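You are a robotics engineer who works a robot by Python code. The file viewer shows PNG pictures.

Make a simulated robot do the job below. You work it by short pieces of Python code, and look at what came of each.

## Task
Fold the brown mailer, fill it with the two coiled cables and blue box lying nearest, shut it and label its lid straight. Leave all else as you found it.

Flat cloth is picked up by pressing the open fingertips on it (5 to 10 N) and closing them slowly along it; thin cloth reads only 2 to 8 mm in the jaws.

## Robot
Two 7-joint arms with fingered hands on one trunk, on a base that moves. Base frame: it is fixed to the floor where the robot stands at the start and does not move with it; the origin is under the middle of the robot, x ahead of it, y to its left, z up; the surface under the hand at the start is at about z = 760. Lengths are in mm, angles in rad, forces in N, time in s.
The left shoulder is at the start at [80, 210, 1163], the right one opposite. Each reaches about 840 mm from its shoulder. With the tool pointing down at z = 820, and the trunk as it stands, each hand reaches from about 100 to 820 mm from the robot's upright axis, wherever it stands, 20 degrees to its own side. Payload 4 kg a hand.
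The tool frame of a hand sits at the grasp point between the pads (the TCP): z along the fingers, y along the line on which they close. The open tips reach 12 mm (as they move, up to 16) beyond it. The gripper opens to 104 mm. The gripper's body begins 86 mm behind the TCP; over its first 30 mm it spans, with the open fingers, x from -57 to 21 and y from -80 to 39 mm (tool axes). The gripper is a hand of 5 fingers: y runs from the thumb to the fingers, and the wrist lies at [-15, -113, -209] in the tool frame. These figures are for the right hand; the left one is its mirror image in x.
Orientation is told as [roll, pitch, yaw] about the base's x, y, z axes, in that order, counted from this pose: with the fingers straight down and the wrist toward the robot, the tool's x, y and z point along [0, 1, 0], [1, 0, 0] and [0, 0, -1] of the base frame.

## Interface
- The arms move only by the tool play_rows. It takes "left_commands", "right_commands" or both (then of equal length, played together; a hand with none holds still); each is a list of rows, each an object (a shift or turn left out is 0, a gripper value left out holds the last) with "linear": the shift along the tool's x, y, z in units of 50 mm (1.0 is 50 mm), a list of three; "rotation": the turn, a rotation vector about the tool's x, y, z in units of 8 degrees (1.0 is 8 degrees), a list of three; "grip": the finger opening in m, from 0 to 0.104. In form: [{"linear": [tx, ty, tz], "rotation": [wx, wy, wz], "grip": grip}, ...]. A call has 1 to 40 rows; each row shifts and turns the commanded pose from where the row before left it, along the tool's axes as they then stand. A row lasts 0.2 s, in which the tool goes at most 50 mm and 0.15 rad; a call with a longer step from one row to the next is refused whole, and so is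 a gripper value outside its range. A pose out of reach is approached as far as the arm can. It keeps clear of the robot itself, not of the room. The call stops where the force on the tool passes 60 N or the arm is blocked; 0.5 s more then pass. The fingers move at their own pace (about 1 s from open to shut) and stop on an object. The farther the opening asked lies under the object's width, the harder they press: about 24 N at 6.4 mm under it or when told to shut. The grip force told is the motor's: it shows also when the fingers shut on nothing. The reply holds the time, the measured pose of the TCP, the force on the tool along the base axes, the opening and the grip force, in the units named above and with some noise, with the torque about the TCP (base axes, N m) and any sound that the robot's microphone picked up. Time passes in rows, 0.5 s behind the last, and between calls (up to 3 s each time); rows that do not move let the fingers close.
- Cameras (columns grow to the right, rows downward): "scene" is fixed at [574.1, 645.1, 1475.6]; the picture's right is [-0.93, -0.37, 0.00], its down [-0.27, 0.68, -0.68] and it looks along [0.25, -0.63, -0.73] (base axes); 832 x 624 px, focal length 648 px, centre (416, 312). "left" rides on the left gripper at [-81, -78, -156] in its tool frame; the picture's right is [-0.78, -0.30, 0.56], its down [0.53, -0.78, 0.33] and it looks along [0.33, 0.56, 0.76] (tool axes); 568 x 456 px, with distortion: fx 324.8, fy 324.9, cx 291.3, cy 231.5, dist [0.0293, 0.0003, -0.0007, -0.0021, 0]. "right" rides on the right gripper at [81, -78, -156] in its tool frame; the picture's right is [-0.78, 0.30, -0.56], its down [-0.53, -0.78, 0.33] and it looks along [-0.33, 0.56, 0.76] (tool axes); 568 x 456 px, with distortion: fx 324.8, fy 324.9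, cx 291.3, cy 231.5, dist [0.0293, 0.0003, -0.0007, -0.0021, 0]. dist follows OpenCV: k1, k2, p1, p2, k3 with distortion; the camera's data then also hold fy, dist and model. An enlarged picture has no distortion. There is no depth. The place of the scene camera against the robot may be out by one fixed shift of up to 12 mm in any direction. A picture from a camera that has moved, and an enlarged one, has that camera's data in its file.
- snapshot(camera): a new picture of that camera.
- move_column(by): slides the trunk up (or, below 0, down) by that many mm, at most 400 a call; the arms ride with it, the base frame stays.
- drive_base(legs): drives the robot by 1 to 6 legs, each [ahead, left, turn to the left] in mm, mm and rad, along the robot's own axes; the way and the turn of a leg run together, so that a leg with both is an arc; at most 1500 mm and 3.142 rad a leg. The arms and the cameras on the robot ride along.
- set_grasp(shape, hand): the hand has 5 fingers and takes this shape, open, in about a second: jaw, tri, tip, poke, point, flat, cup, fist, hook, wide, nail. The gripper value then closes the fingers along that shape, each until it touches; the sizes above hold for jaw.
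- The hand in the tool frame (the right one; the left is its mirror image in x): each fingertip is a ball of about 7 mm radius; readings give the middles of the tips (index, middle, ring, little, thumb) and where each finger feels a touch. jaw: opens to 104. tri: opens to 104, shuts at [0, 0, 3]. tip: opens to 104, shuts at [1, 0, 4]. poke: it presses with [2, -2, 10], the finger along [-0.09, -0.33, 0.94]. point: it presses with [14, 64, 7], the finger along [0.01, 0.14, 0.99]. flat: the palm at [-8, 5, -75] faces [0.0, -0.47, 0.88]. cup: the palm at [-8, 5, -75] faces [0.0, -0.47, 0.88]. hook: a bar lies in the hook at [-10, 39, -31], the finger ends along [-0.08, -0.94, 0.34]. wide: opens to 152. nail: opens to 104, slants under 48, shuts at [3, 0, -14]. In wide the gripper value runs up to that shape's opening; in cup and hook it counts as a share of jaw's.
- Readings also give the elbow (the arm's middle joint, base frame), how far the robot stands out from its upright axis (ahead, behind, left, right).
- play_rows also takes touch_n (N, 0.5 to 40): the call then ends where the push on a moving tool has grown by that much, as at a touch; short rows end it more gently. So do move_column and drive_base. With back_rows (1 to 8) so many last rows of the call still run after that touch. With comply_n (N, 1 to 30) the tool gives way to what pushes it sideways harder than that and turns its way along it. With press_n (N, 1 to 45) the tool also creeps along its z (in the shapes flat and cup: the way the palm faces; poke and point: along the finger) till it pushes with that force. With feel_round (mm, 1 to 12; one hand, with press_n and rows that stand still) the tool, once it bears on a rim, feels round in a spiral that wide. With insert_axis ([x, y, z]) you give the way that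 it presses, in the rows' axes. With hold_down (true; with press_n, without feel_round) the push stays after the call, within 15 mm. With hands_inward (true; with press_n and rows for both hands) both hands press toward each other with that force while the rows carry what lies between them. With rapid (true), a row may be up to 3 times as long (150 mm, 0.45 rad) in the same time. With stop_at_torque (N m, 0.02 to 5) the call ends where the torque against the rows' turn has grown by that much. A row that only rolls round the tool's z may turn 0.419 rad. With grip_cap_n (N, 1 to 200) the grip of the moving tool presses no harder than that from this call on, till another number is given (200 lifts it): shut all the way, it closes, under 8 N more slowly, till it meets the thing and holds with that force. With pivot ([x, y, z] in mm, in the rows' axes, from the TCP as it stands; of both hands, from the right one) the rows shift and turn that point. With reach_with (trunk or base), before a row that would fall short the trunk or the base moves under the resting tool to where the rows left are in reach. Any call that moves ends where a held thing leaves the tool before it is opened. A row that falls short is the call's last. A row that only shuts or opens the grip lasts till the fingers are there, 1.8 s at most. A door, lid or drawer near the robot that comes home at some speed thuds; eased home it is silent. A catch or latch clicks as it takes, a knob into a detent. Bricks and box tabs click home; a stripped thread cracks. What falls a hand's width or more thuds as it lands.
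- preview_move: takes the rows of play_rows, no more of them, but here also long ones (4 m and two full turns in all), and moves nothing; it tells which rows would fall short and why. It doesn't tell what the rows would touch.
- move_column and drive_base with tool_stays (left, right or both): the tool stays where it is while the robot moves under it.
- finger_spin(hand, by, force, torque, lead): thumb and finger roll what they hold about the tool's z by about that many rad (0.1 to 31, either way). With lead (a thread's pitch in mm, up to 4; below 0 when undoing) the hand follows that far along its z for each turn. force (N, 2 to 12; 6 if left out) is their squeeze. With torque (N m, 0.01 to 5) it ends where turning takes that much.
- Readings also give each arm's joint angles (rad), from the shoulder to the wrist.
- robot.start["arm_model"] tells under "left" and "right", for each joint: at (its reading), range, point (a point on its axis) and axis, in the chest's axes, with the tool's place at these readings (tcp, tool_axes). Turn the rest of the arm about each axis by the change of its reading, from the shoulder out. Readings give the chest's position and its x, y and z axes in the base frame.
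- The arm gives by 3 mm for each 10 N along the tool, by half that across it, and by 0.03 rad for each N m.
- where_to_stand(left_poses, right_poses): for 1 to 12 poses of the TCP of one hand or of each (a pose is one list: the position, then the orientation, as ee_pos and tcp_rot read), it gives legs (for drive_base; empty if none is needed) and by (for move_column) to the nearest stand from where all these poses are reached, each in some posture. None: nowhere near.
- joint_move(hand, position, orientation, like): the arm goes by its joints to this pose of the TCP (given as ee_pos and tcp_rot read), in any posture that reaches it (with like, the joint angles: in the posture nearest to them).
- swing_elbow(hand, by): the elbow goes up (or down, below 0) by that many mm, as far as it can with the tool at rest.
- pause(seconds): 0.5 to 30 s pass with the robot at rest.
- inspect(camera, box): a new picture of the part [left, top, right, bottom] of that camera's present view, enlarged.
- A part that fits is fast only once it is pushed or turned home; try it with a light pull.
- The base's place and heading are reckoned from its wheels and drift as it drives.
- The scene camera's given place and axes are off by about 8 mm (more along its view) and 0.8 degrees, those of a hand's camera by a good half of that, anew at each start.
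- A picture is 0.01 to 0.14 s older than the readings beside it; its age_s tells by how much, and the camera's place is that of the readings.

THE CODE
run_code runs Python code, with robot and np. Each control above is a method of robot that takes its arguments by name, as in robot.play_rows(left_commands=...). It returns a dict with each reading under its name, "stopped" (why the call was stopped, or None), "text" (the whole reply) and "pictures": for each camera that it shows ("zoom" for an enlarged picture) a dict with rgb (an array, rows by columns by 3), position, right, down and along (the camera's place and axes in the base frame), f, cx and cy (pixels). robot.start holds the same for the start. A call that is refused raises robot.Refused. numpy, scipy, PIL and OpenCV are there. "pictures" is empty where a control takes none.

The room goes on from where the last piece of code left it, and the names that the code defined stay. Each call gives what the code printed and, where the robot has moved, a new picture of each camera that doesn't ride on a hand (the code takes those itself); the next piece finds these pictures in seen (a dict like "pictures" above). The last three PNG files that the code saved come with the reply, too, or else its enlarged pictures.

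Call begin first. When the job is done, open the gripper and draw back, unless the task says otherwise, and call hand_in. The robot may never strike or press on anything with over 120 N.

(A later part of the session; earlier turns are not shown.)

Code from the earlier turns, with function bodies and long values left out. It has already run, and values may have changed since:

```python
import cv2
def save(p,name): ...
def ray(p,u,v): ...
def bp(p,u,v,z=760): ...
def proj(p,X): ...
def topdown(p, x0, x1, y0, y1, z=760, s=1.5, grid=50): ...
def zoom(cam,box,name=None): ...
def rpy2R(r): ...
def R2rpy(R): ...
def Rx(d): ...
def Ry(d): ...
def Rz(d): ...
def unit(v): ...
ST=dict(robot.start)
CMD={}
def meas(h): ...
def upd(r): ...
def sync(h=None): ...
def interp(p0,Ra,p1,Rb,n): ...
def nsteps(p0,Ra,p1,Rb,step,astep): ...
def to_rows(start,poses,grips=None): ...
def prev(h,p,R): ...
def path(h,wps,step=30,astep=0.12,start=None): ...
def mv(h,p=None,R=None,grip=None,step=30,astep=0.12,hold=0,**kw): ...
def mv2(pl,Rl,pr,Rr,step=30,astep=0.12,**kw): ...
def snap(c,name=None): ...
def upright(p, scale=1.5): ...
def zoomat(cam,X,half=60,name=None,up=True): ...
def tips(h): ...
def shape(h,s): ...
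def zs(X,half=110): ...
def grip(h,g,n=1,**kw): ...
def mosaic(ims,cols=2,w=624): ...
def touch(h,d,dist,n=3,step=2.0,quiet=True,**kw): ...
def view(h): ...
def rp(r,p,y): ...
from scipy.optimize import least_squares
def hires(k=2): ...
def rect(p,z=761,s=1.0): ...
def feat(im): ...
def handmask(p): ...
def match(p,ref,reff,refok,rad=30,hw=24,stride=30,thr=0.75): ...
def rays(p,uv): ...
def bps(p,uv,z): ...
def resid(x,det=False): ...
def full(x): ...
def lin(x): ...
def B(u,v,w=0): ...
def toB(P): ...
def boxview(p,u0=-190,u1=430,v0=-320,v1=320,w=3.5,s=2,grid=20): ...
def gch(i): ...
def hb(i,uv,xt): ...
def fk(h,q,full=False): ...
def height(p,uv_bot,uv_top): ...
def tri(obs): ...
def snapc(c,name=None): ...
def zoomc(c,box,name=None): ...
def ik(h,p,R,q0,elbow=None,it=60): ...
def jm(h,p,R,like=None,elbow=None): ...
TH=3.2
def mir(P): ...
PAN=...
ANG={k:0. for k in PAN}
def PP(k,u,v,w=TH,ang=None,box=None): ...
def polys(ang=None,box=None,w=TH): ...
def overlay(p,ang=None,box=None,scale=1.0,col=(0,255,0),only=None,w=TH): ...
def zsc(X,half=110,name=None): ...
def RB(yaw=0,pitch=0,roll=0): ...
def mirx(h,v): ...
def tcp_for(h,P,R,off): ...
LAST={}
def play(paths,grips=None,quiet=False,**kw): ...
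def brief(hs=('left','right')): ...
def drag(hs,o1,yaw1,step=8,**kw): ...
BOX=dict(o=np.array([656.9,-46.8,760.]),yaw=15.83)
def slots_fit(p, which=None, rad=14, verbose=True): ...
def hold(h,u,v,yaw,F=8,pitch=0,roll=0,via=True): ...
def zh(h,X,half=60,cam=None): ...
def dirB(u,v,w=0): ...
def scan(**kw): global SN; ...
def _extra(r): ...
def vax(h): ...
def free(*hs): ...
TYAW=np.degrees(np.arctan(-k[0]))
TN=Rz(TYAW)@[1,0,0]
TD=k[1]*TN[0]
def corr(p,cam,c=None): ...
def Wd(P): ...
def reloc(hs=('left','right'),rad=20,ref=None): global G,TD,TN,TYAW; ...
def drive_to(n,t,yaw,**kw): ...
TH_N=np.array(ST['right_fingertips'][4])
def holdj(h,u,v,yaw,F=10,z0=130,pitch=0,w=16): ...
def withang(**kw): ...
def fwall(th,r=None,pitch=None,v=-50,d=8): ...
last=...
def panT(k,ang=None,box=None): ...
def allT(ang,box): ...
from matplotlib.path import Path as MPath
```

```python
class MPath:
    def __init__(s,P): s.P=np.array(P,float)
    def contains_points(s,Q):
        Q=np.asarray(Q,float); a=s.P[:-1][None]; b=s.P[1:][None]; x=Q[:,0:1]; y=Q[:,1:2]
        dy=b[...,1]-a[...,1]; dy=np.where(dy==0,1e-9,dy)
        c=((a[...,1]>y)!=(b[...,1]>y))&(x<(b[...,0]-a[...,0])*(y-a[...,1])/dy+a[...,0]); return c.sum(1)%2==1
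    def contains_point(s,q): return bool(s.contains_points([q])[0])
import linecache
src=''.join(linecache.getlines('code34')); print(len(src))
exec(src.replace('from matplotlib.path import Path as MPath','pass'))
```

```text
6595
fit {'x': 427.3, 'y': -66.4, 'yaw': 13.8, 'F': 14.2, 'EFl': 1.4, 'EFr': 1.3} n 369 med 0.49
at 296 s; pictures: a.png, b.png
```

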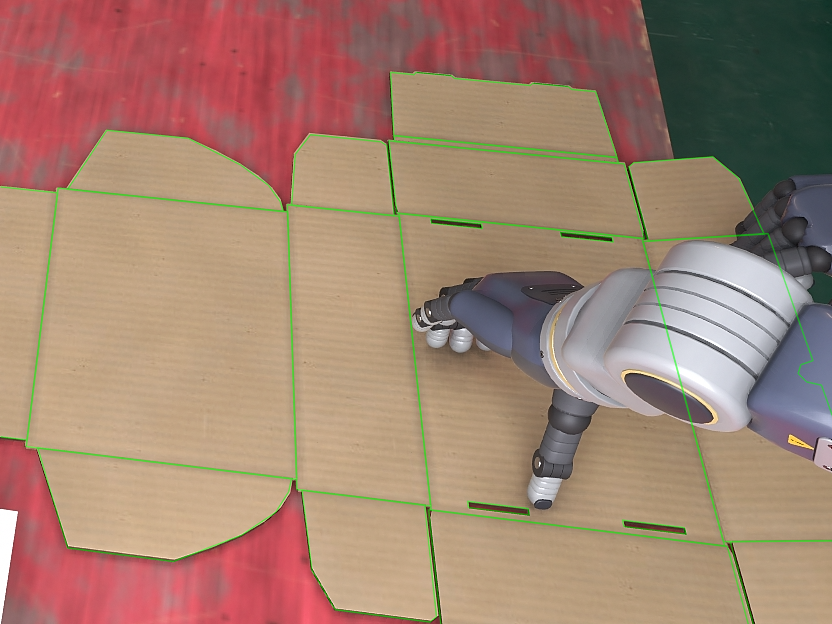

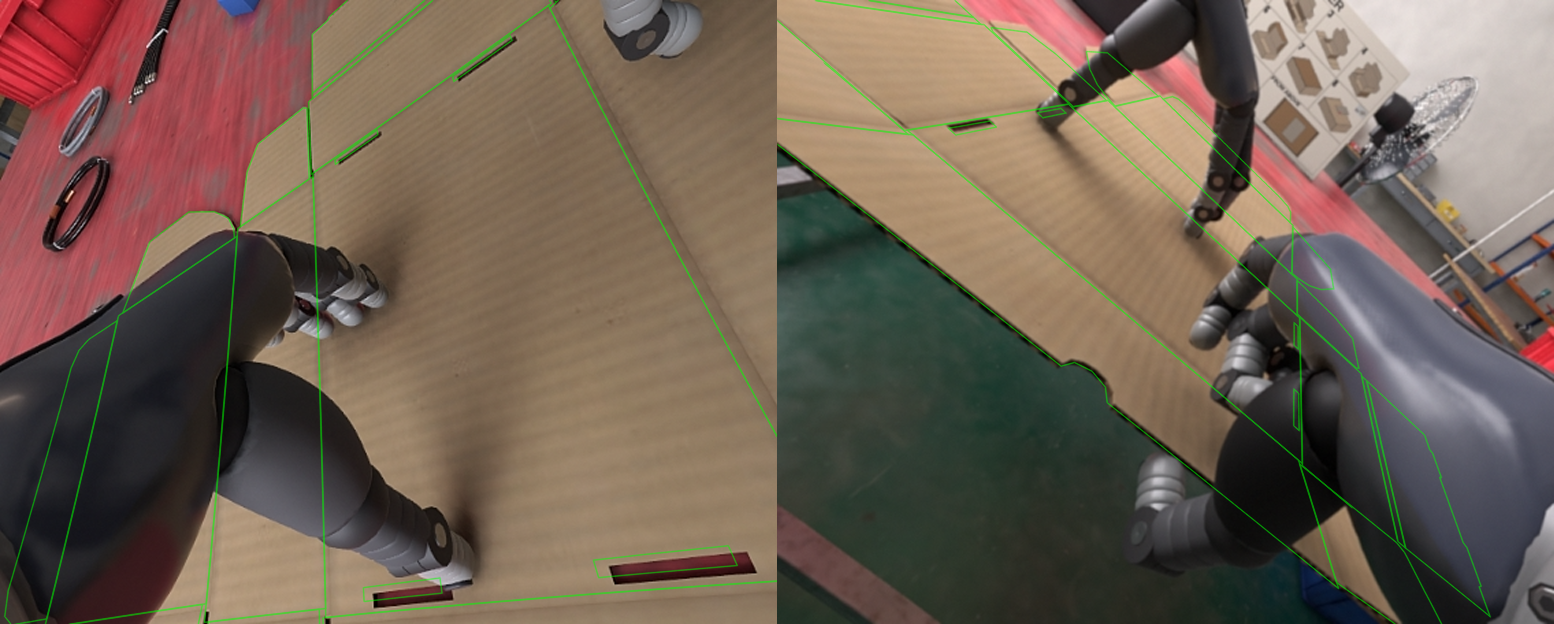

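```python
KN=np.array([[14,30,-82],[-8,33,-84],[-30,30,-82],[-50,24,-80.]])
def finger(k,tip,lean):
    # lean: direction of the last link, angle from +z toward +y (deg)
    K=KN[k]; d=np.array([0,np.sin(np.radians(lean)),np.cos(np.radians(lean))]); D=tip-d*19; D[0]=tip[0]+(K[0]-tip[0])*0.2
    v=D-K; L=min(np.linalg.norm(v),69.9); a=(45**2-25**2+L*L)/(2*L); hgt=np.sqrt(max(45**2-a*a,0)); e=unit(v); n=np.array([0,e[2],-e[1]])
    return [K,K+e*a+n*hgt,D,tip]
def handcaps(shape,g=104,tipsr=None):
    C=[]; cur={1:([-8,33,-84],[-8,33,-30],[-8,3,-31],[-9,-4,-47]),2:([-30,30,-82],[-27,28,-37],[-26,0,-38],[-25,-7,-55]),3:([-50,24,-80],[-44,25,-42],[-40,-2,-44],[-37,-8,-61])}
    y=g/2+7; F={}; 
    if shape in('jaw','wide','tri','tip'):
        z=np.interp(g,[0,104,152],[4,3,-14]); ln=np.interp(g,[0,60,104,152],[-18,-12,15,15])
        F[0]=finger(0,np.array([{'tri':9,'tip':1}.get(shape,6),y,z]),ln if shape!='tip' else np.interp(g,[0,104],[-18,25]))
        F[1]=finger(1,np.array([-10,y,z]),ln) if shape!='tip' else cur[1]
        F[2]=finger(2,np.array([-28,y,z-4]),ln) if shape in('jaw','wide') else cur[2]
        F[3]=finger(3,np.array([-43,y-2,z-19]),ln) if shape in('jaw','wide') else cur[3]
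        T=[[12,np.interp(g,[0,104,152],[-26,-43,-47]),-52],[6,np.interp(g,[0,104,152],[-17,-54,-68]),np.interp(g,[0,104,152],[-16,-18,-28])],[0,-y,z-1]]
    elif shape=='nail':
        F={0:[KN[0],[10,np.interp(g,[0,40],[38,53]),-40],[5,y+15,-18],[2,y,-14]],**cur}; T=[[12,-43,-52],[6,-y-22,-19],[1,-y,-14]]
    elif shape=='poke': F={0:[KN[0],[9,18,-34],[5,9,-12],[2,2.5,4]],**cur}; T=[[14,-44,-52],[14,-18,-27],[11,1,-40]]
    elif shape=='point': F={0:[KN[0],[14,44,-38],[14,54,-15],[14,63,0]],**cur}; T=[[16,-12,-65],[18,17,-39],[19,33,-27]]
    elif shape=='fist': F={0:[KN[0],[10,28,-35],[7,0,-36],[5,-6,-56]],**cur}; T=[[18,-18,-58],[22,0,-28],[21,21,-20]]
    elif shape=='flat':
        for k,t in enumerate([[12,92,-19],[-10,104,-17],[-32,90,-17],[-55,66,-28]]): F[k]=[KN[k],KN[k]+(t-KN[k])*.5,KN[k]+(t-KN[k])*.8,t]
        T=[[35,0,-78],[42,32,-60],[43,56,-47]]
    elif shape=='hook':
        for k,t in enumerate([[8,33,-18],[-10,37,-11],[-28,31,-17],[-46,22,-30]]): F[k]=finger(k,np.array(t,float),-65)
        T=[[35,0,-78],[45,27,-57],[49,49,-42]]
    for k,f in F.items():
        for j,r in enumerate([10,9,7.5]): C.append(('imrl'[k]+'PMD'[j],f[j],f[j+1],r))
    C+=[('tB',[14,-27,-97],T[0],15),('tP',T[0],T[1],11),('tD',T[1],T[2],8.5)]
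    for k in range(4): C.append(('palm',KN[k]+[0,-8,-5],[KN[k][0]*.6-7,-45,-122],16))
    C+=[('wrist',[-15,-62,-138],[-15,-100,-190],39),('drum',[-15,-113,-209],[-15,-113,-209],62),('cam',[85,-84,-165],[85,-84,-165],30),('stalk',[85,-84,-165],[0,-85,-170],10)]
    return [(n,np.array(a,float),np.array(b,float),r) for n,a,b,r in C]
def spheres(h,p,R,shape,g=104):
    N=[];P=[];Rr=[]
    for n,a,b,r in handcaps(shape,g):
        for t in np.linspace(0,1,max(1,int(np.linalg.norm(b-a)/(r*.6))+1)): N.append(n); P.append(a+(b-a)*t); Rr.append(r)
    P=np.array(P)*([-1,1,1] if h=='left' else 1); return np.array(N),P@R.T+p,np.array(Rr,float)
def pdist(k,Q):
    P=np.array(PAN[k][3],float); a=P[None]; b=np.roll(P,-1,0)[None]; q=Q[:,None,:2]; t=np.clip(((q-a)*(b-a)).sum(-1)/((b-a)**2).sum(-1),0,1)
    d=np.linalg.norm(q-a-(b-a)*t[...,None],axis=-1).min(1); d[PPATH[k].contains_points(Q[:,:2])]=0
    return np.hypot(d,Q[:,2]-TH/2)-TH/2
def clear(h,p,R,shape,g=104,ang=None,box=None,lim=8,other=None):
    N,P,r=spheres(h,p,R,shape,g); out={}
    def add(name,d):
        for n in set(N[d<lim]): out[f'{n}-{name}']=int(round(d[N==n].min()))
    for k,T in allT(ang or ANG,box or BOX).items(): add(k,pdist(k,(P-T[:3,3])@T[:3,:3])-r)
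    nn=P@TN-TD; add('table',np.where(nn>0,P[:,2]-760,np.hypot(nn,np.maximum(P[:,2]-760,0)))-r)
    dl=(P-Wd([758,268,798]))@Rz(TYAW+2); dl[:,0]+=17; add('dispenser',np.linalg.norm(np.maximum(np.abs(dl)-[72,60,39],0),axis=1)-r-10)
    if other is not None:
        N2,P2,r2=spheres(*other); D=np.linalg.norm(P[:,None]-P2[None],axis=-1)-r[:,None]-r2[None]; i,j=np.unravel_index(D.argmin(),D.shape)
        if D.min()<30: out[f'{N[i]}-OTHER.{N2[j]}']=int(D.min())
    return dict(sorted(out.items(),key=lambda a:a[1]))
def cur(h): return (h,*CMD[h],ST[h+'_shape'],ST[h+'_grip_width'])
def drawhand(p,im,h):
    N,P,r=spheres(*cur(h))
    for q,a in zip(P,r):
        d=(q-p['position'])@p['along']
        if d>30: cv2.circle(im,tuple(int(x) for x in proj(p,q)),int(a*p['f']/d),(255,255,0),1)
    return im
save(drawhand(PS[0],drawhand(PS[0],PS[0]['rgb'].copy(),'left'),'right'),'a.png')
def fwall(th,r=None,pitch=None,v=-22,d=8,yaw=30):
    r=np.interp(th,[15,60],[74,66]) if r is None else r; pitch=np.interp(th,[30,100],[-25,-5]) if pitch is None else pitch
    R=RB(yaw,pitch); P=PP('F',-83.5-r,v,-d,withang(F=th)); return tcp_for('right',P,R,TH_N),R
for (u,v,yaw) in [(-5,30,-90),(0,10,-90),(0,45,-90)]:
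  print(u,v,yaw)
  for th in [20,60,90,120,140]:
    print('  ',th,clear('right',*fwall(th,yaw=40),'nail',46,withang(F=th),other=('left',B(u,v,13),RB(yaw),'jaw',104),lim=4),clear('left',B(u,v,13),RB(yaw),'jaw',104,withang(F=th),lim=4) if th==140 else '')
```

```text
-5 30 -90
   20 {'tD-F': -2} 
   60 {'tD-F': -2, 'rP-OTHER.palm': 28} 
   90 {'rP-OTHER.palm': -4, 'tD-F': -1} 
   120 {'iP-OTHER.palm': -19, 'tD-F': 0} 
   140 {'iP-OTHER.palm': -21, 'tD-F': 1} {'iP-F': -3, 'tP-F': -3, 'iM-F': -2, 'tB-F': -2, 'mD-floor': -1, 'iD-floor': -1, 'tD-floor': -1, 'mD-table': 2, 'iD-table': 2, 'tD-table': 2, 'rD-floor': 3}
0 10 -90
   20 {'tD-F': -2} 
   60 {'tD-F': -2, 'lP-OTHER.palm': 24} 
   90 {'lP-OTHER.palm': -9, 'tD-F': -1} 
   120 {'mP-OTHER.palm': -22, 'tD-F': 0} 
   140 {'mP-OTHER.palm': -21, 'tD-F': 1} {'mD-floor': -1, 'iD-floor': -1, 'tD-floor': -1, 'tB-F': 1, 'iP-F': 2, 'tP-F': 2, 'mD-table': 2, 'iD-table': 2, 'tD-table': 2, 'rD-floor': 3, 'iM-F': 3}
0 45 -90
   20 {'tD-F': -2} 
   60 {'tD-F': -2} 
   90 {'tD-F': -1, 'iP-OTHER.palm': 0} 
   120 {'iP-OTHER.palm': -20, 'tD-F': 0} 
   140 {'iP-OTHER.palm': -23, 'tD-F': 1} {'mD-floor': -1, 'iD-floor': -1, 'tD-floor': -1, 'tB-F': 1, 'tP-F': 2, 'mD-table': 2, 'iD-table': 2, 'tD-table': 2, 'rD-floor': 3}
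at 296 s; pictures: a.png
```

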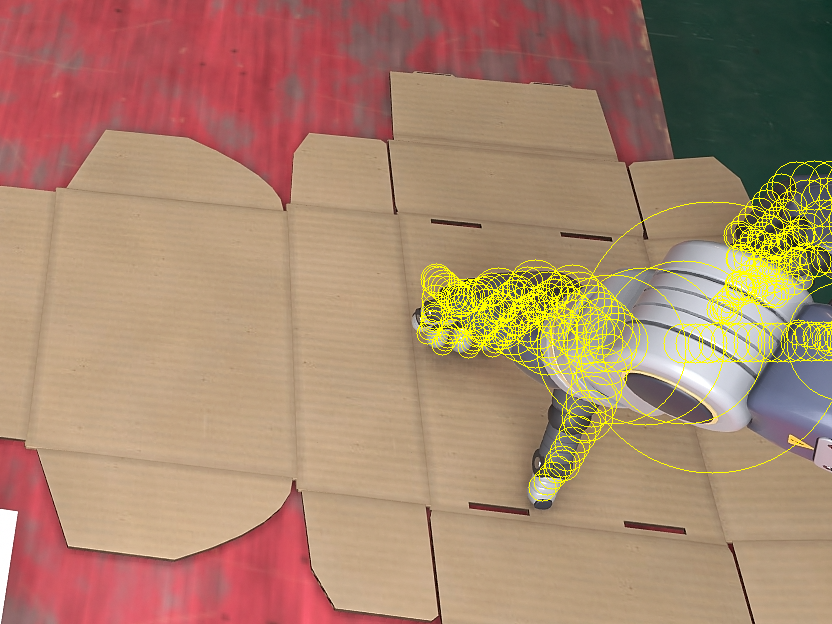

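```python
mv('right',CMD['right'][0]+dirB(-30,0,-4),step=8,quiet=True); mv('right',CMD['right'][0]+dirB(-10,-90,40),quiet=True)
mv('left',CMD['left'][0]+[0,0,40],quiet=True); free()
look('x y yaw F EFl EFr',save_=False)
shape('right','point'); PT=np.array([13.9,63,-0.5])
def fpush(th,r=66,v=-25,d=6,yaw=35):
    pitch=np.interp(th,[20,90,150],[-48,-30,-10]); yaw=np.interp(th,[20,70],[yaw+10,yaw-10])
    R=RB(yaw,pitch); P=PP('F',-83.5-r,v,-d,withang(F=th)); return tcp_for('right',P,R,PT),R
hp=('left',B(12,-15,13),RB(-90),'jaw',104)
for th in [0,10,20,40,60,90,120,140,155]:
    print('  ',th,clear('right',*fpush(th,r=np.interp(th,[10,40],[73,67])),'point',46,withang(F=th),other=hp,lim=6),clear(*hp,withang(F=th),lim=2) if th>=140 else '')
print(prev('right',*fpush(0,r=73))); print(prev('left',*hp[1:3]))
show()
```

```text
fit {'x': 426.9, 'y': -66.3, 'yaw': 13.9, 'F': 8.8, 'EFl': -4.3, 'EFr': 1.9} n 397 med 0.53
   0 {'lP-F': -11, 'rP-F': -5, 'iD-F': -3, 'lM-F': -3, 'lP-EFr': -3, 'iM-F': -2, 'rM-F': -1, 'mP-F': 2, 'mM-F': 3} 
   10 {'lP-F': -11, 'rP-F': -3, 'lM-F': -3, 'iD-F': -2, 'lP-EFr': -2, 'iM-F': -1, 'rM-F': 0, 'mP-F': 4, 'mM-F': 5} 
   20 {'lP-F': -10, 'rP-F': -3, 'lM-F': -3, 'lP-EFr': -3, 'iD-F': -1, 'iM-F': 0, 'rM-F': 1, 'mP-F': 4, 'mM-F': 5} 
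   40 {'lP-F': -2, 'iD-F': -1, 'lM-F': 0, 'iM-F': 2, 'rP-F': 4, 'rM-F': 5} 
   60 {'iD-F': -1} 
   90 {'iD-F': -2} 
   120 {'iD-F': -2} 
   140 {'iD-F': -2} {'mD-floor': -1, 'iD-floor': -1, 'tD-floor': -1}
   155 {'iD-F': -2, 'iP-OTHER.palm': 29} {'mD-floor': -1, 'iD-floor': -1, 'tD-floor': -1}
every row is in reach
right fingertips at the last pose, as now bent (base frame): [[281.0, -127.0, 754.0], [255.0, -216.0, 738.0], [265.0, -229.0, 742.0], [274.0, -238.0, 744.0], [256.0, -160.0, 749.0]]
every row is in reach
left fingertips at the last pose, as now bent (base frame): [[452.0, -137.0, 770.0], [469.0, -134.0, 769.0], [485.0, -130.0, 773.0], [499.0, -124.0, 793.0], [429.0, -21.0, 772.0]]
at 304 s; pictures: scene, a.png, b.png
```

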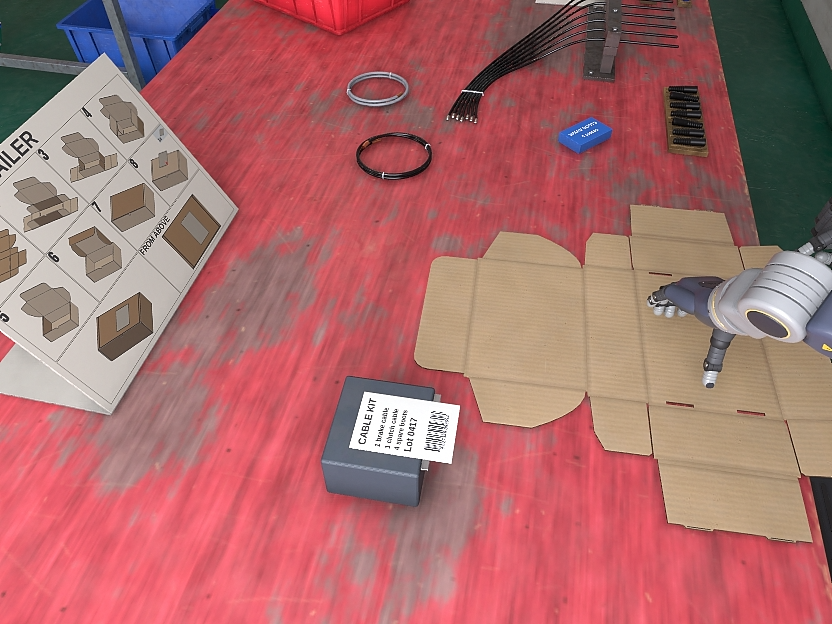

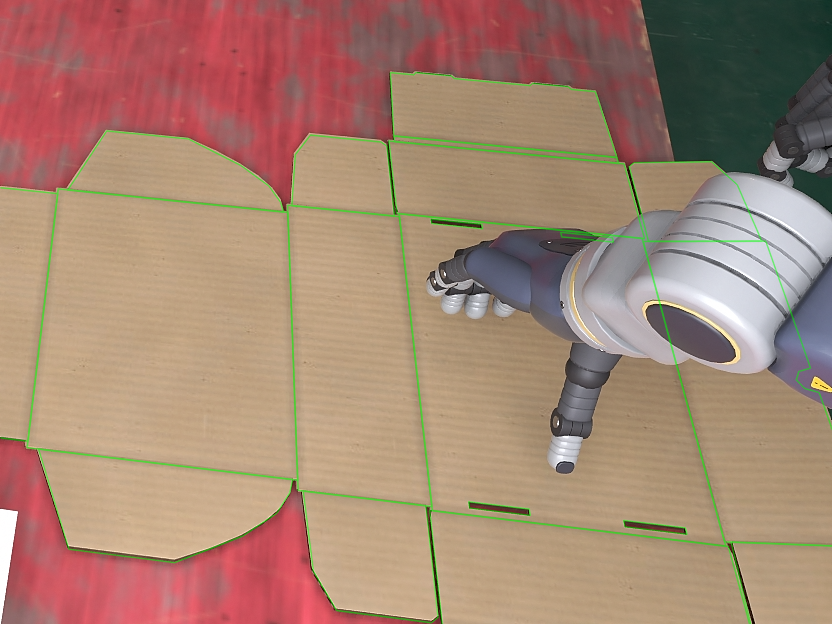

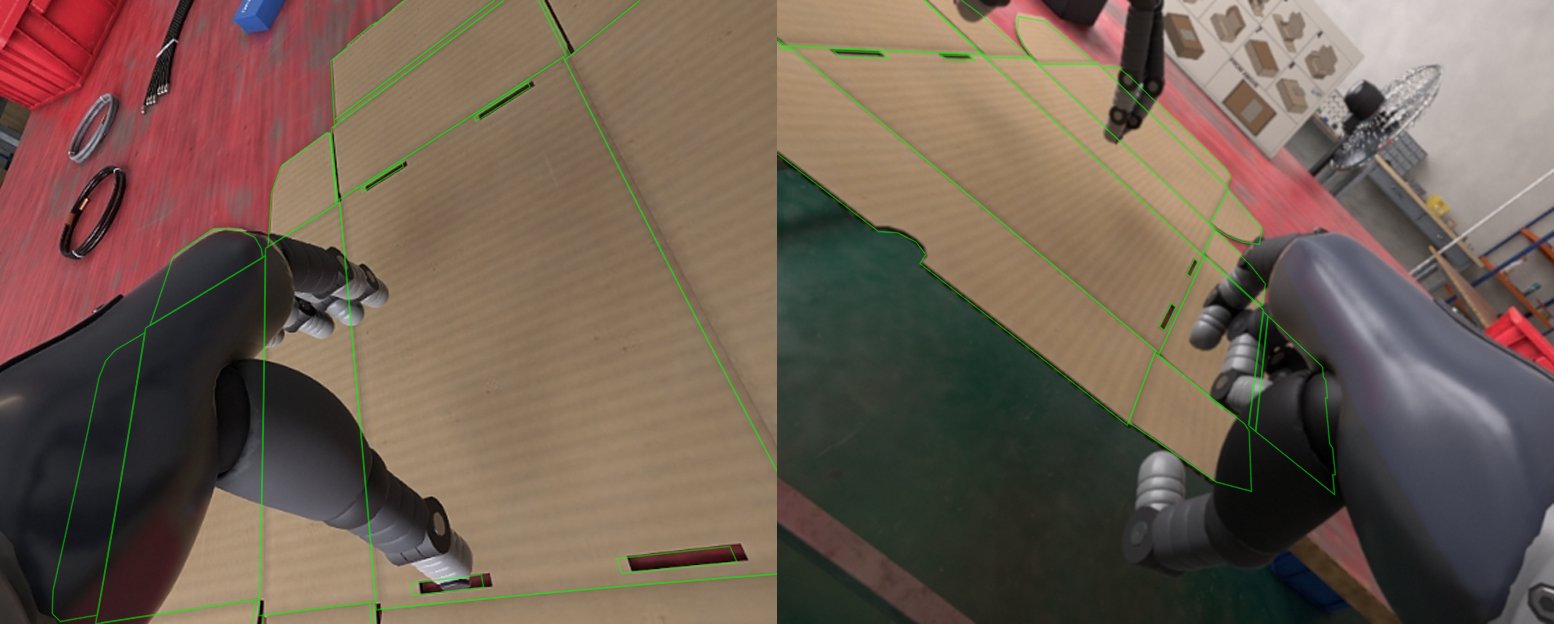

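```python
def fpush(th,v=-25,d=6,yaw=20,r=None):
    r=np.interp(th,[10,40],[72,67]) if r is None else r
    pitch=np.interp(th,[20,90,150],[-50,-30,-10])
    R=RB(yaw,pitch); P=PP('F',-83.5-r,v,-d,withang(F=th)); return tcp_for('right',P,R,PT),R
for th in [0,10,20,40,60,90,120,140,155]:
    print('  ',th,clear('right',*fpush(th),'point',46,withang(F=th),other=hp,lim=6))
p,R=fpush(3); print(prev('right',p+dirB(-25,0,0),R))
holdj('left',12,-15,-90,F=16,z0=55)
mv('right',p+dirB(-35,-10,40),R); mv('right',p+dirB(-22,0,0),R); free('right'); mv('right',p,R,step=6,hold=2)
print(toB(tips('right')[0]),ST['right_elbow'],ST['right_joint angles'])
look('x y yaw F')
```

```text
0 {'iD-F': -2, 'iM-F': 1}
   10 {'iD-F': -1, 'iM-F': 2}
   20 {'iD-F': -1, 'iM-F': 3}
   40 {'iD-F': -1, 'iM-F': 4}
   60 {'iD-F': -2}
   90 {'iD-F': -2}
   120 {'iD-F': -2}
   140 {'iD-F': -2}
   155 {'iD-F': -2, 'iP-OTHER.palm': 29}
every row is in reach
right fingertips at the last pose, as now bent (base frame): [[257.0, -133.0, 757.0], [197.0, -203.0, 741.0], [200.0, -219.0, 742.0], [204.0, -231.0, 745.0], [221.0, -153.0, 750.0]]
  STOP: stopped in row 9 (left hand): the force on the tool changed by as much as was asked; the c
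L box [ 14.7 -15.9  11.9] Fbox [-0.8  2.2 10.6] g 96.3 0.0 err [0. 0. 0.] touch mt elb z 1020.2
R box [-224.5  -61.6  -10.6] Fbox [ 0.1 -0.1 -0.4] g 0.0 0.1 err [-0.8 -0.   0.2] touch - elb z 961.7
R box [-212.   -51.6  -49.1] Fbox [ 0.2  0.3 -0.6] g 0.0 0.1 err [-1.3 -0.2  1.7] touch - elb z 932.8
R box [-191.2  -50.6  -50. ] Fbox [ 0.2 -0.   0. ] g 0.0 0.1 err [-2.7  0.5  0.8] touch - elb z 926.4
[-157.89  -23.95   -1.66] [-80.9, -502.8, 926.4] [-0.759, -0.581, 0.024, 1.494, 0.559, 0.668, -0.421]
fit {'x': 427.0, 'y': -66.8, 'yaw': 13.8, 'F': 10.8} n 283 med 0.5
at 317 s; pictures: scene, a.png, b.png
```

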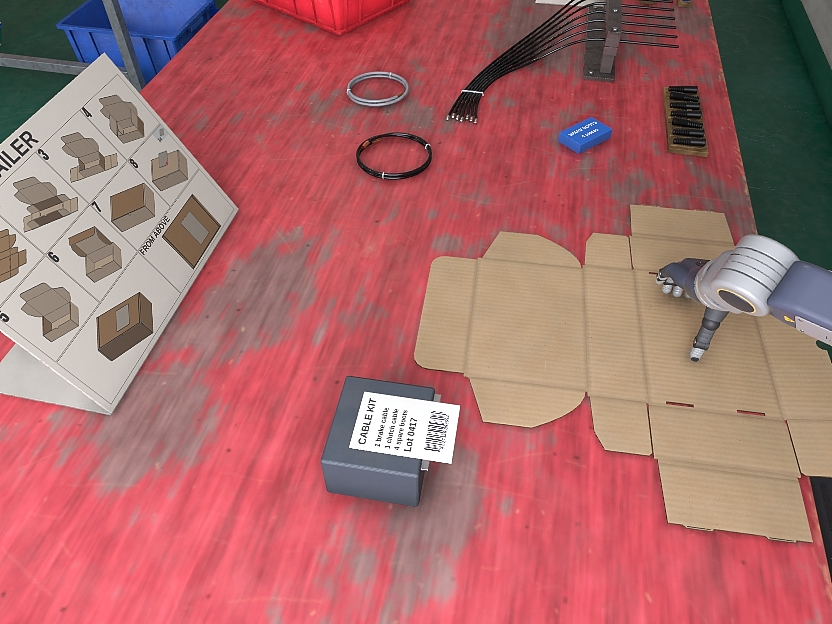

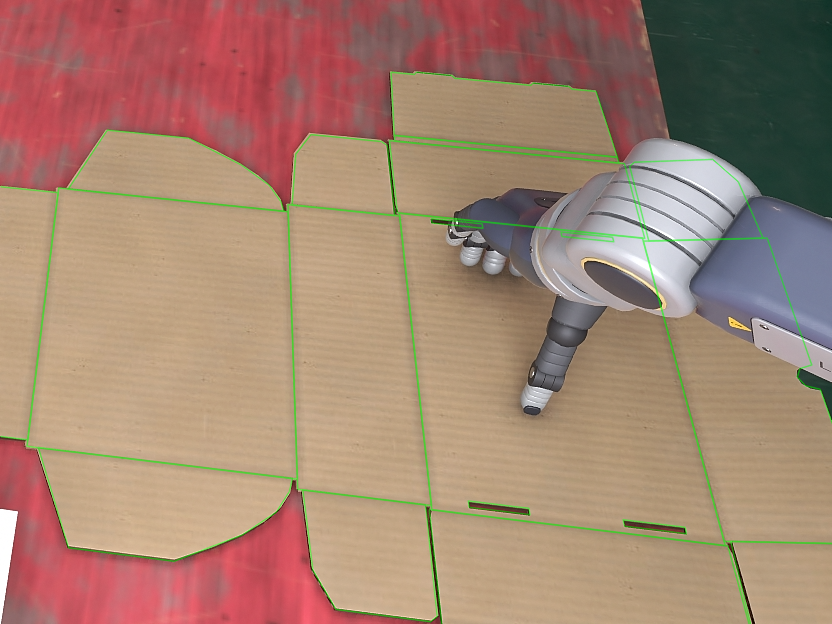

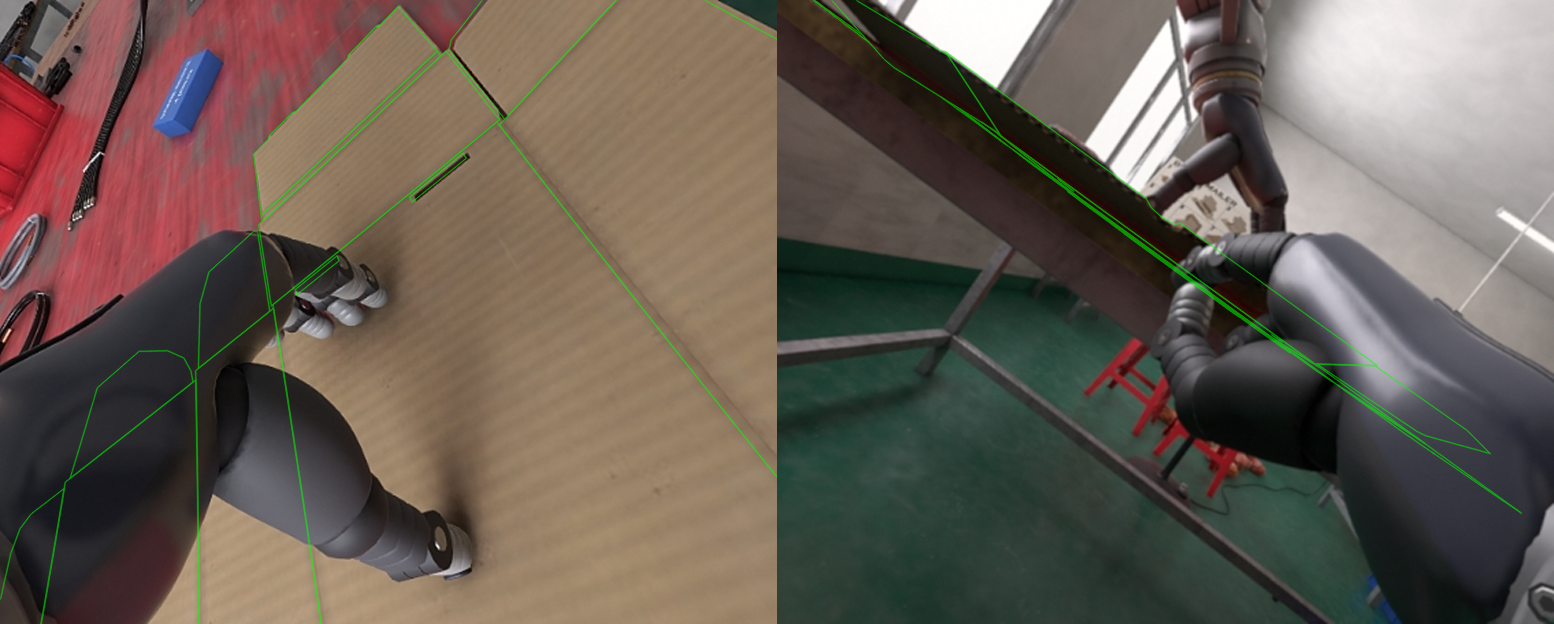

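```python
play({'left':[CMD['left']]*6},press_n=16,hold_down=True,insert_axis=vax('left'))
def arc(h,fn,a,b,da=4,hold=3,**kw):
    P=[]; prevp=CMD[h]
    for t in np.linspace(a,b,max(2,int(abs(b-a)/da)+1))[1:]:
        q=fn(t); P+=path(h,[q],step=25,start=prevp); prevp=q
    return play({h:P+[P[-1]]*hold},**kw)
last=3
for th in [20,40,60,90]:
    arc('right',fpush,last,th); last=th; print(th,ST['right_fingertips'][0],LAST.get('left_mean force'))
ANG['F']=88
look('x y yaw z pitch F')
```

```text
L box [ 14.4 -17.3  13.5] Fbox [-2.2  4.5 16.2] g 90.7 0.1 err [0. 0. 0.] touch mt elb z 1016.9
R box [-186.9  -52.3  -30.1] Fbox [-1.8 -0.5 -2.6] g 96.1 0.1 err [-1.6 -1.  -0. ] touch i elb z 931.6
20 [14.5, 62.1, -0.6] [-2.58, 2.5, 16.37]
R box [-178.2  -53.8   -6.6] Fbox [-2.7 -0.6 -4.1] g 96.1 0.1 err [-1.  -0.7 -1.1] touch i elb z 937.8
40 [14.5, 62.1, -0.6] [-0.38, 2.09, 15.45]
R box [-167.   -55.6   15.8] Fbox [-3.1 -0.  -4.1] g 0.1 0.2 err [-1.9 -1.3 -0.4] touch i elb z 934.6
60 [14.6, 63.8, -0.6] [0.16, 0.29, 15.26]
R box [-138.   -57.9   36.4] Fbox [-3.8 -0.  -2. ] g 0.1 0.0 err [-0.3 -1.3 -0.3] touch i elb z 913.1
90 [14.6, 63.8, -0.6] [0.94, -0.68, 15.06]
fit {'x': 428.6, 'y': -66.9, 'yaw': 13.7, 'z': 760.0, 'pitch': -0.0, 'F': 92.5} n 429 med 0.53
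at 330 s; pictures: scene, a.png, b.png
```

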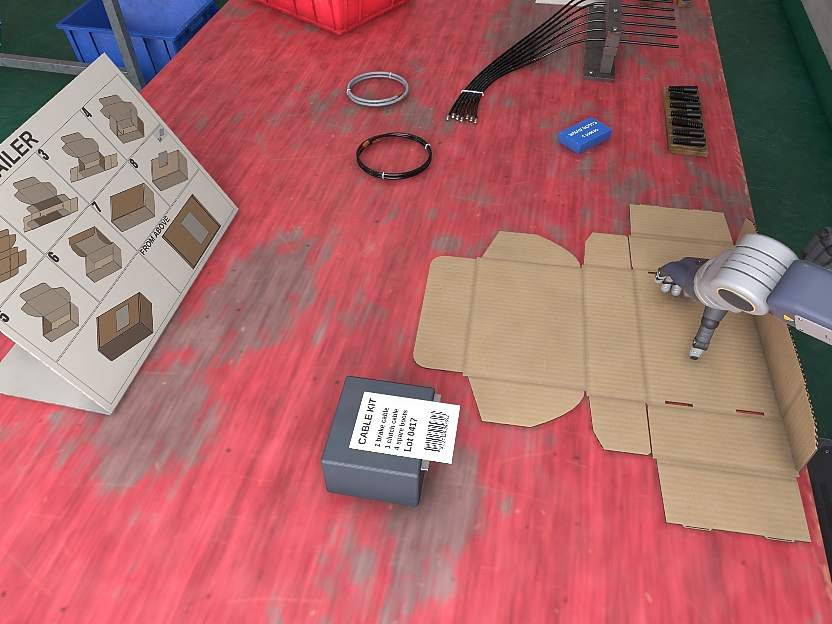

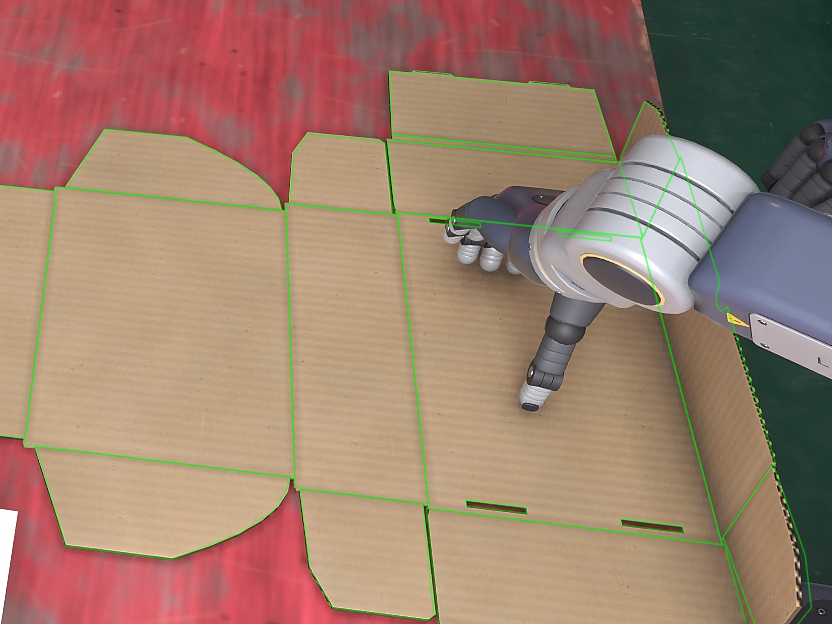

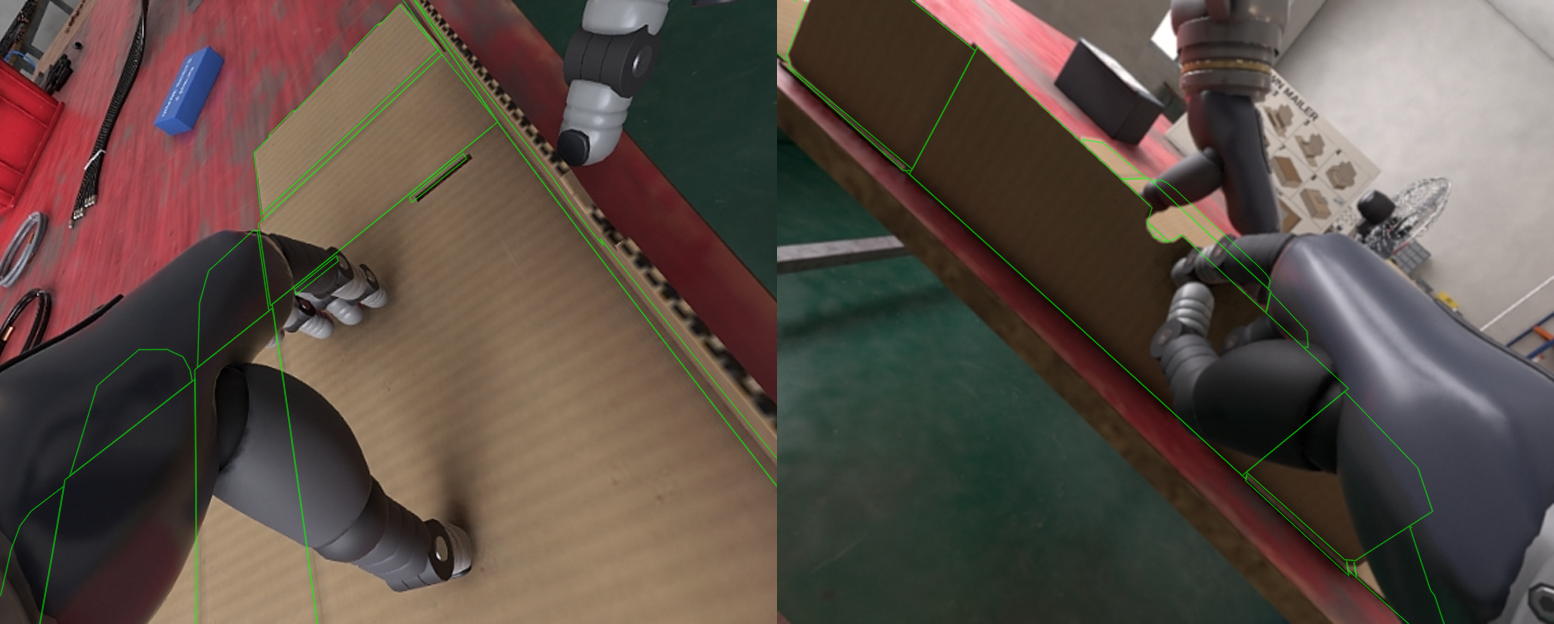

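```python
ANG['EFl']=0;ANG['EFr']=0
arc('right',fpush,90,128,hold=4); ANG['F']=128
look('x y yaw F',save_=False)
last=128
for th in [110,95,80,65]:
    arc('right',fpush,last,th); last=th; print(th)
ANG['F']=88
look('x y yaw F EFl EFr')
```

```text
R box [-100.1  -59.    42.2] Fbox [-3.4  0.1  1.4] g 0.1 0.0 err [-0.1 -0.4  2.4] touch i elb z 879.0
fit {'x': 428.3, 'y': -66.7, 'yaw': 13.8, 'F': 128.7} n 489 med 0.58
R box [-119.   -58.2   43.2] Fbox [-0.8  0.2  2.1] g 95.9 0.1 err [-1.7 -0.8  1.5] touch i elb z 893.6
110
R box [-132.6  -57.4   38.6] Fbox [-0.9  0.1 -0.2] g 95.9 0.0 err [-0.1 -0.5 -0. ] touch i elb z 908.5
95
R box [-148.2  -55.4   31.8] Fbox [-0.2  0.1  0.1] g 95.9 0.0 err [-1.   0.4  0.2] touch - elb z 922.8
80
R box [-161.6  -56.7   19.6] Fbox [-0.2 -0.1  0. ] g 95.9 0.0 err [-0.3 -1.7 -1. ] touch - elb z 933.3
65
fit {'x': 428.6, 'y': -66.6, 'yaw': 13.7, 'F': 92.6, 'EFl': -1.4, 'EFr': -0.4} n 400 med 0.51
at 343 s; pictures: scene, a.png, b.png
```

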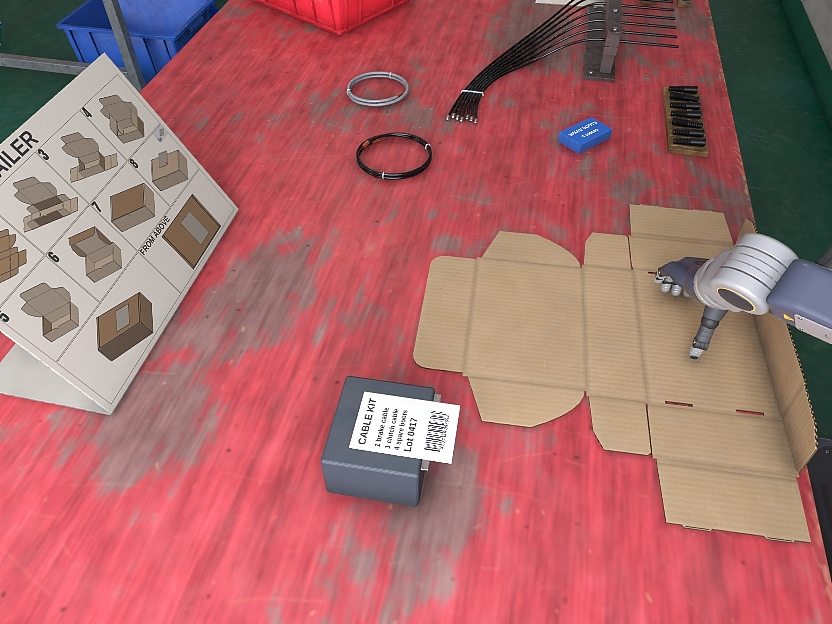

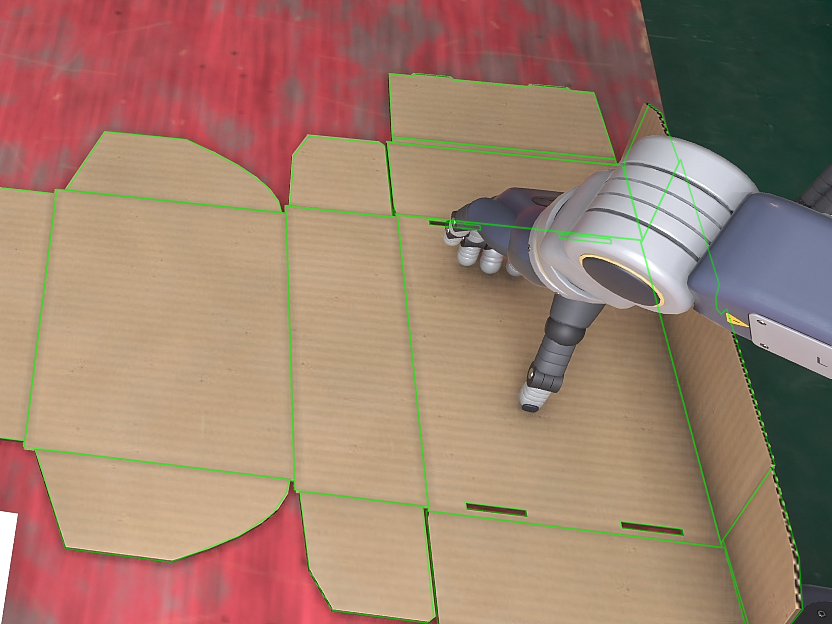

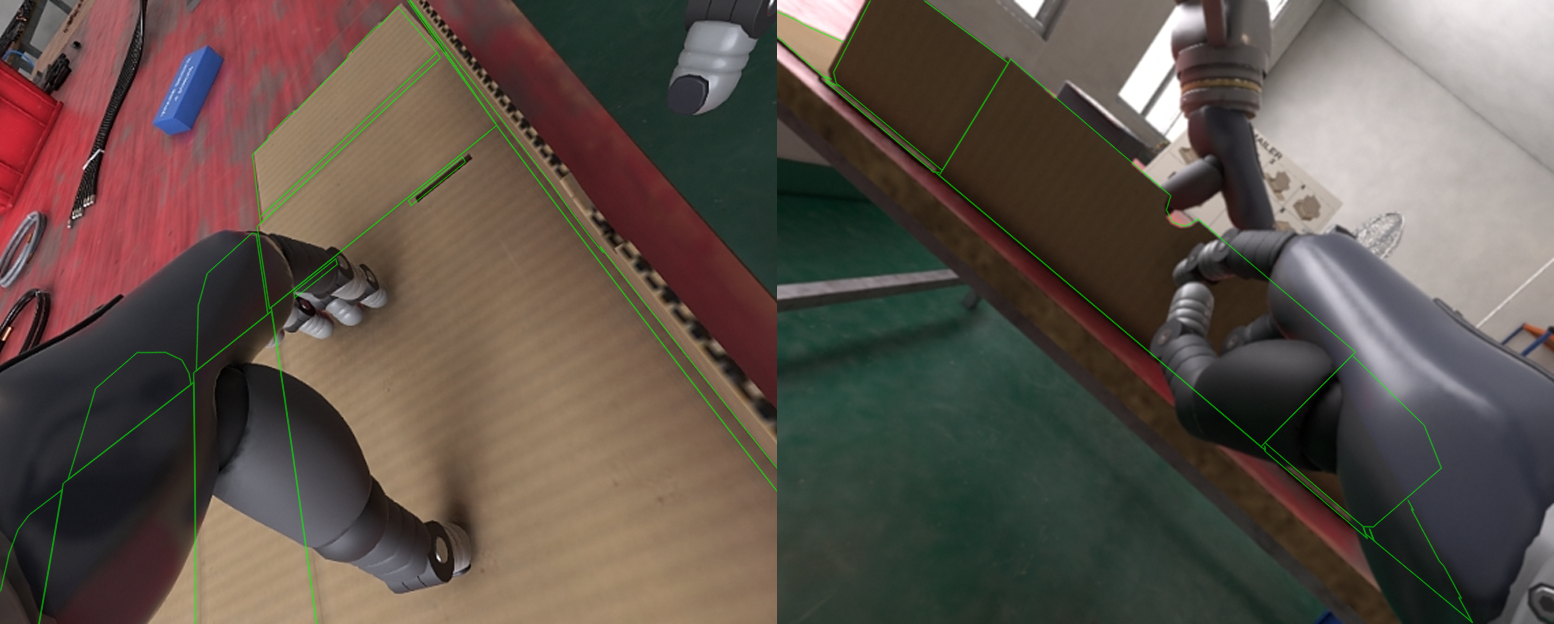

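```python
def earF(s,th,r=62,hgt=40,d=6.5):
    h='left' if s>0 else 'right'; k='EFl' if s>0 else 'EFr'
    R=RB(-s*np.interp(th,[0,110],[15,85]),np.interp(th,[0,110],[-15,-15]))
    P=PP(k,-83.5-hgt,s*(124.5+r),-d,withang(**{k:th,'F':90.5})); return tcp_for(h,P,R,PT),R
for th in [-10,0,30,60,90,110,130]:
    print('  ',th,clear('right',*earF(-1,th),'point',46,withang(EFr=max(th,0),F=90.5),other=cur('left'),lim=8))
p,R=earF(-1,-15); print(prev('right',p,R)); print(prev('right',*earF(-1,130)))
```

```text
-10 {}
   0 {'iD-EFr': -1}
   30 {'iD-EFr': -1}
   60 {'iD-EFr': -1}
   90 {'iD-EFr': -1}
   110 {'iD-EFr': -1}
   130 {'iD-EFr': -1, 'iM-EFr': 6, 'iD-OTHER.iM': 26}
every row is in reach
right fingertips at the last pose, as now bent (base frame): [[368.0, -270.0, 801.0], [307.0, -330.0, 838.0], [310.0, -345.0, 843.0], [315.0, -356.0, 846.0], [332.0, -284.0, 818.0]]
every row is in reach
right fingertips at the last pose, as now bent (base frame): [[421.0, -162.0, 801.0], [456.0, -240.0, 837.0], [472.0, -242.0, 842.0], [484.0, -241.0, 845.0], [422.0, -200.0, 818.0]]
at 346 s; pictures: scene
```

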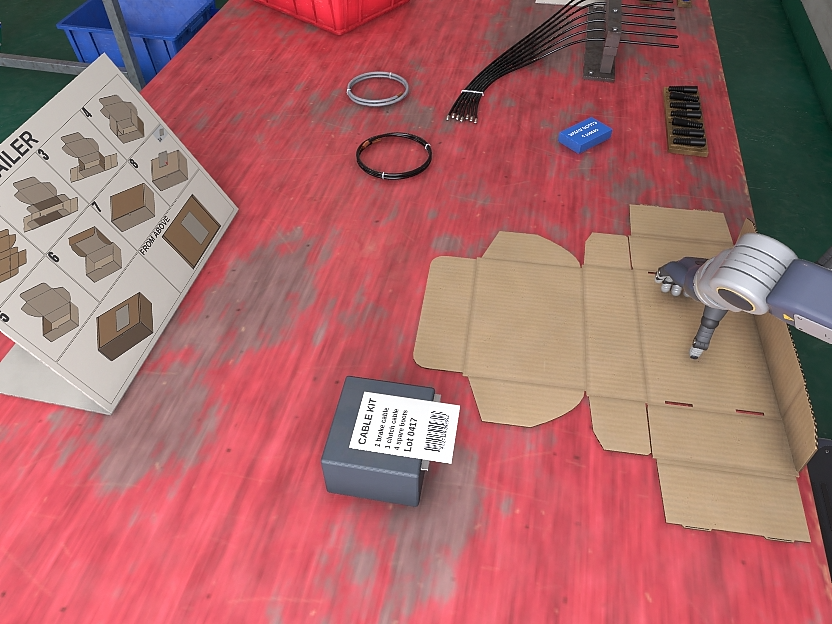

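```python
mv('right',p+dirB(-25,0,0),R,quiet=True); mv('right',p,R,quiet=True); free('right')
fn=lambda t:earF(-1,t)
arc('right',fn,-15,45,da=6); arc('right',fn,45,90,da=6); arc('right',fn,90,123,da=5); ANG['EFr']=123
look('x y yaw F EFr',save_=False)
arc('right',fn,123,65,da=8); ANG['EFr']=87
look('x y yaw F EFr')
```

```text
R box [ -81.4 -228.1   24.4] Fbox [-0.6 -0.5 -0. ] g 0.2 0.1 err [-1.4 -2.5 -0.1] touch i elb z 873.7
R box [ -26.2 -193.6   24.4] Fbox [ 0.1 -0.6  0.2] g 96.0 0.1 err [-0.1  1.   0.1] touch i elb z 912.7
R box [ -19.2 -160.8   23.3] Fbox [ 0.5 -0.2  0.3] g 96.0 0.1 err [-0.6 -1.7 -1. ] touch i elb z 930.7
fit {'x': 428.1, 'y': -67.0, 'yaw': 13.9, 'F': 89.3, 'EFr': 123.5} n 512 med 0.56
R box [ -52.  -215.6   22.9] Fbox [ 0.1 -0.1  0.2] g 96.0 0.0 err [ 0.3  0.8 -1.4] touch - elb z 889.9
fit {'x': 428.5, 'y': -66.8, 'yaw': 13.9, 'F': 88.6, 'EFr': 86.2} n 493 med 0.49
at 363 s; pictures: scene, a.png, b.png
```

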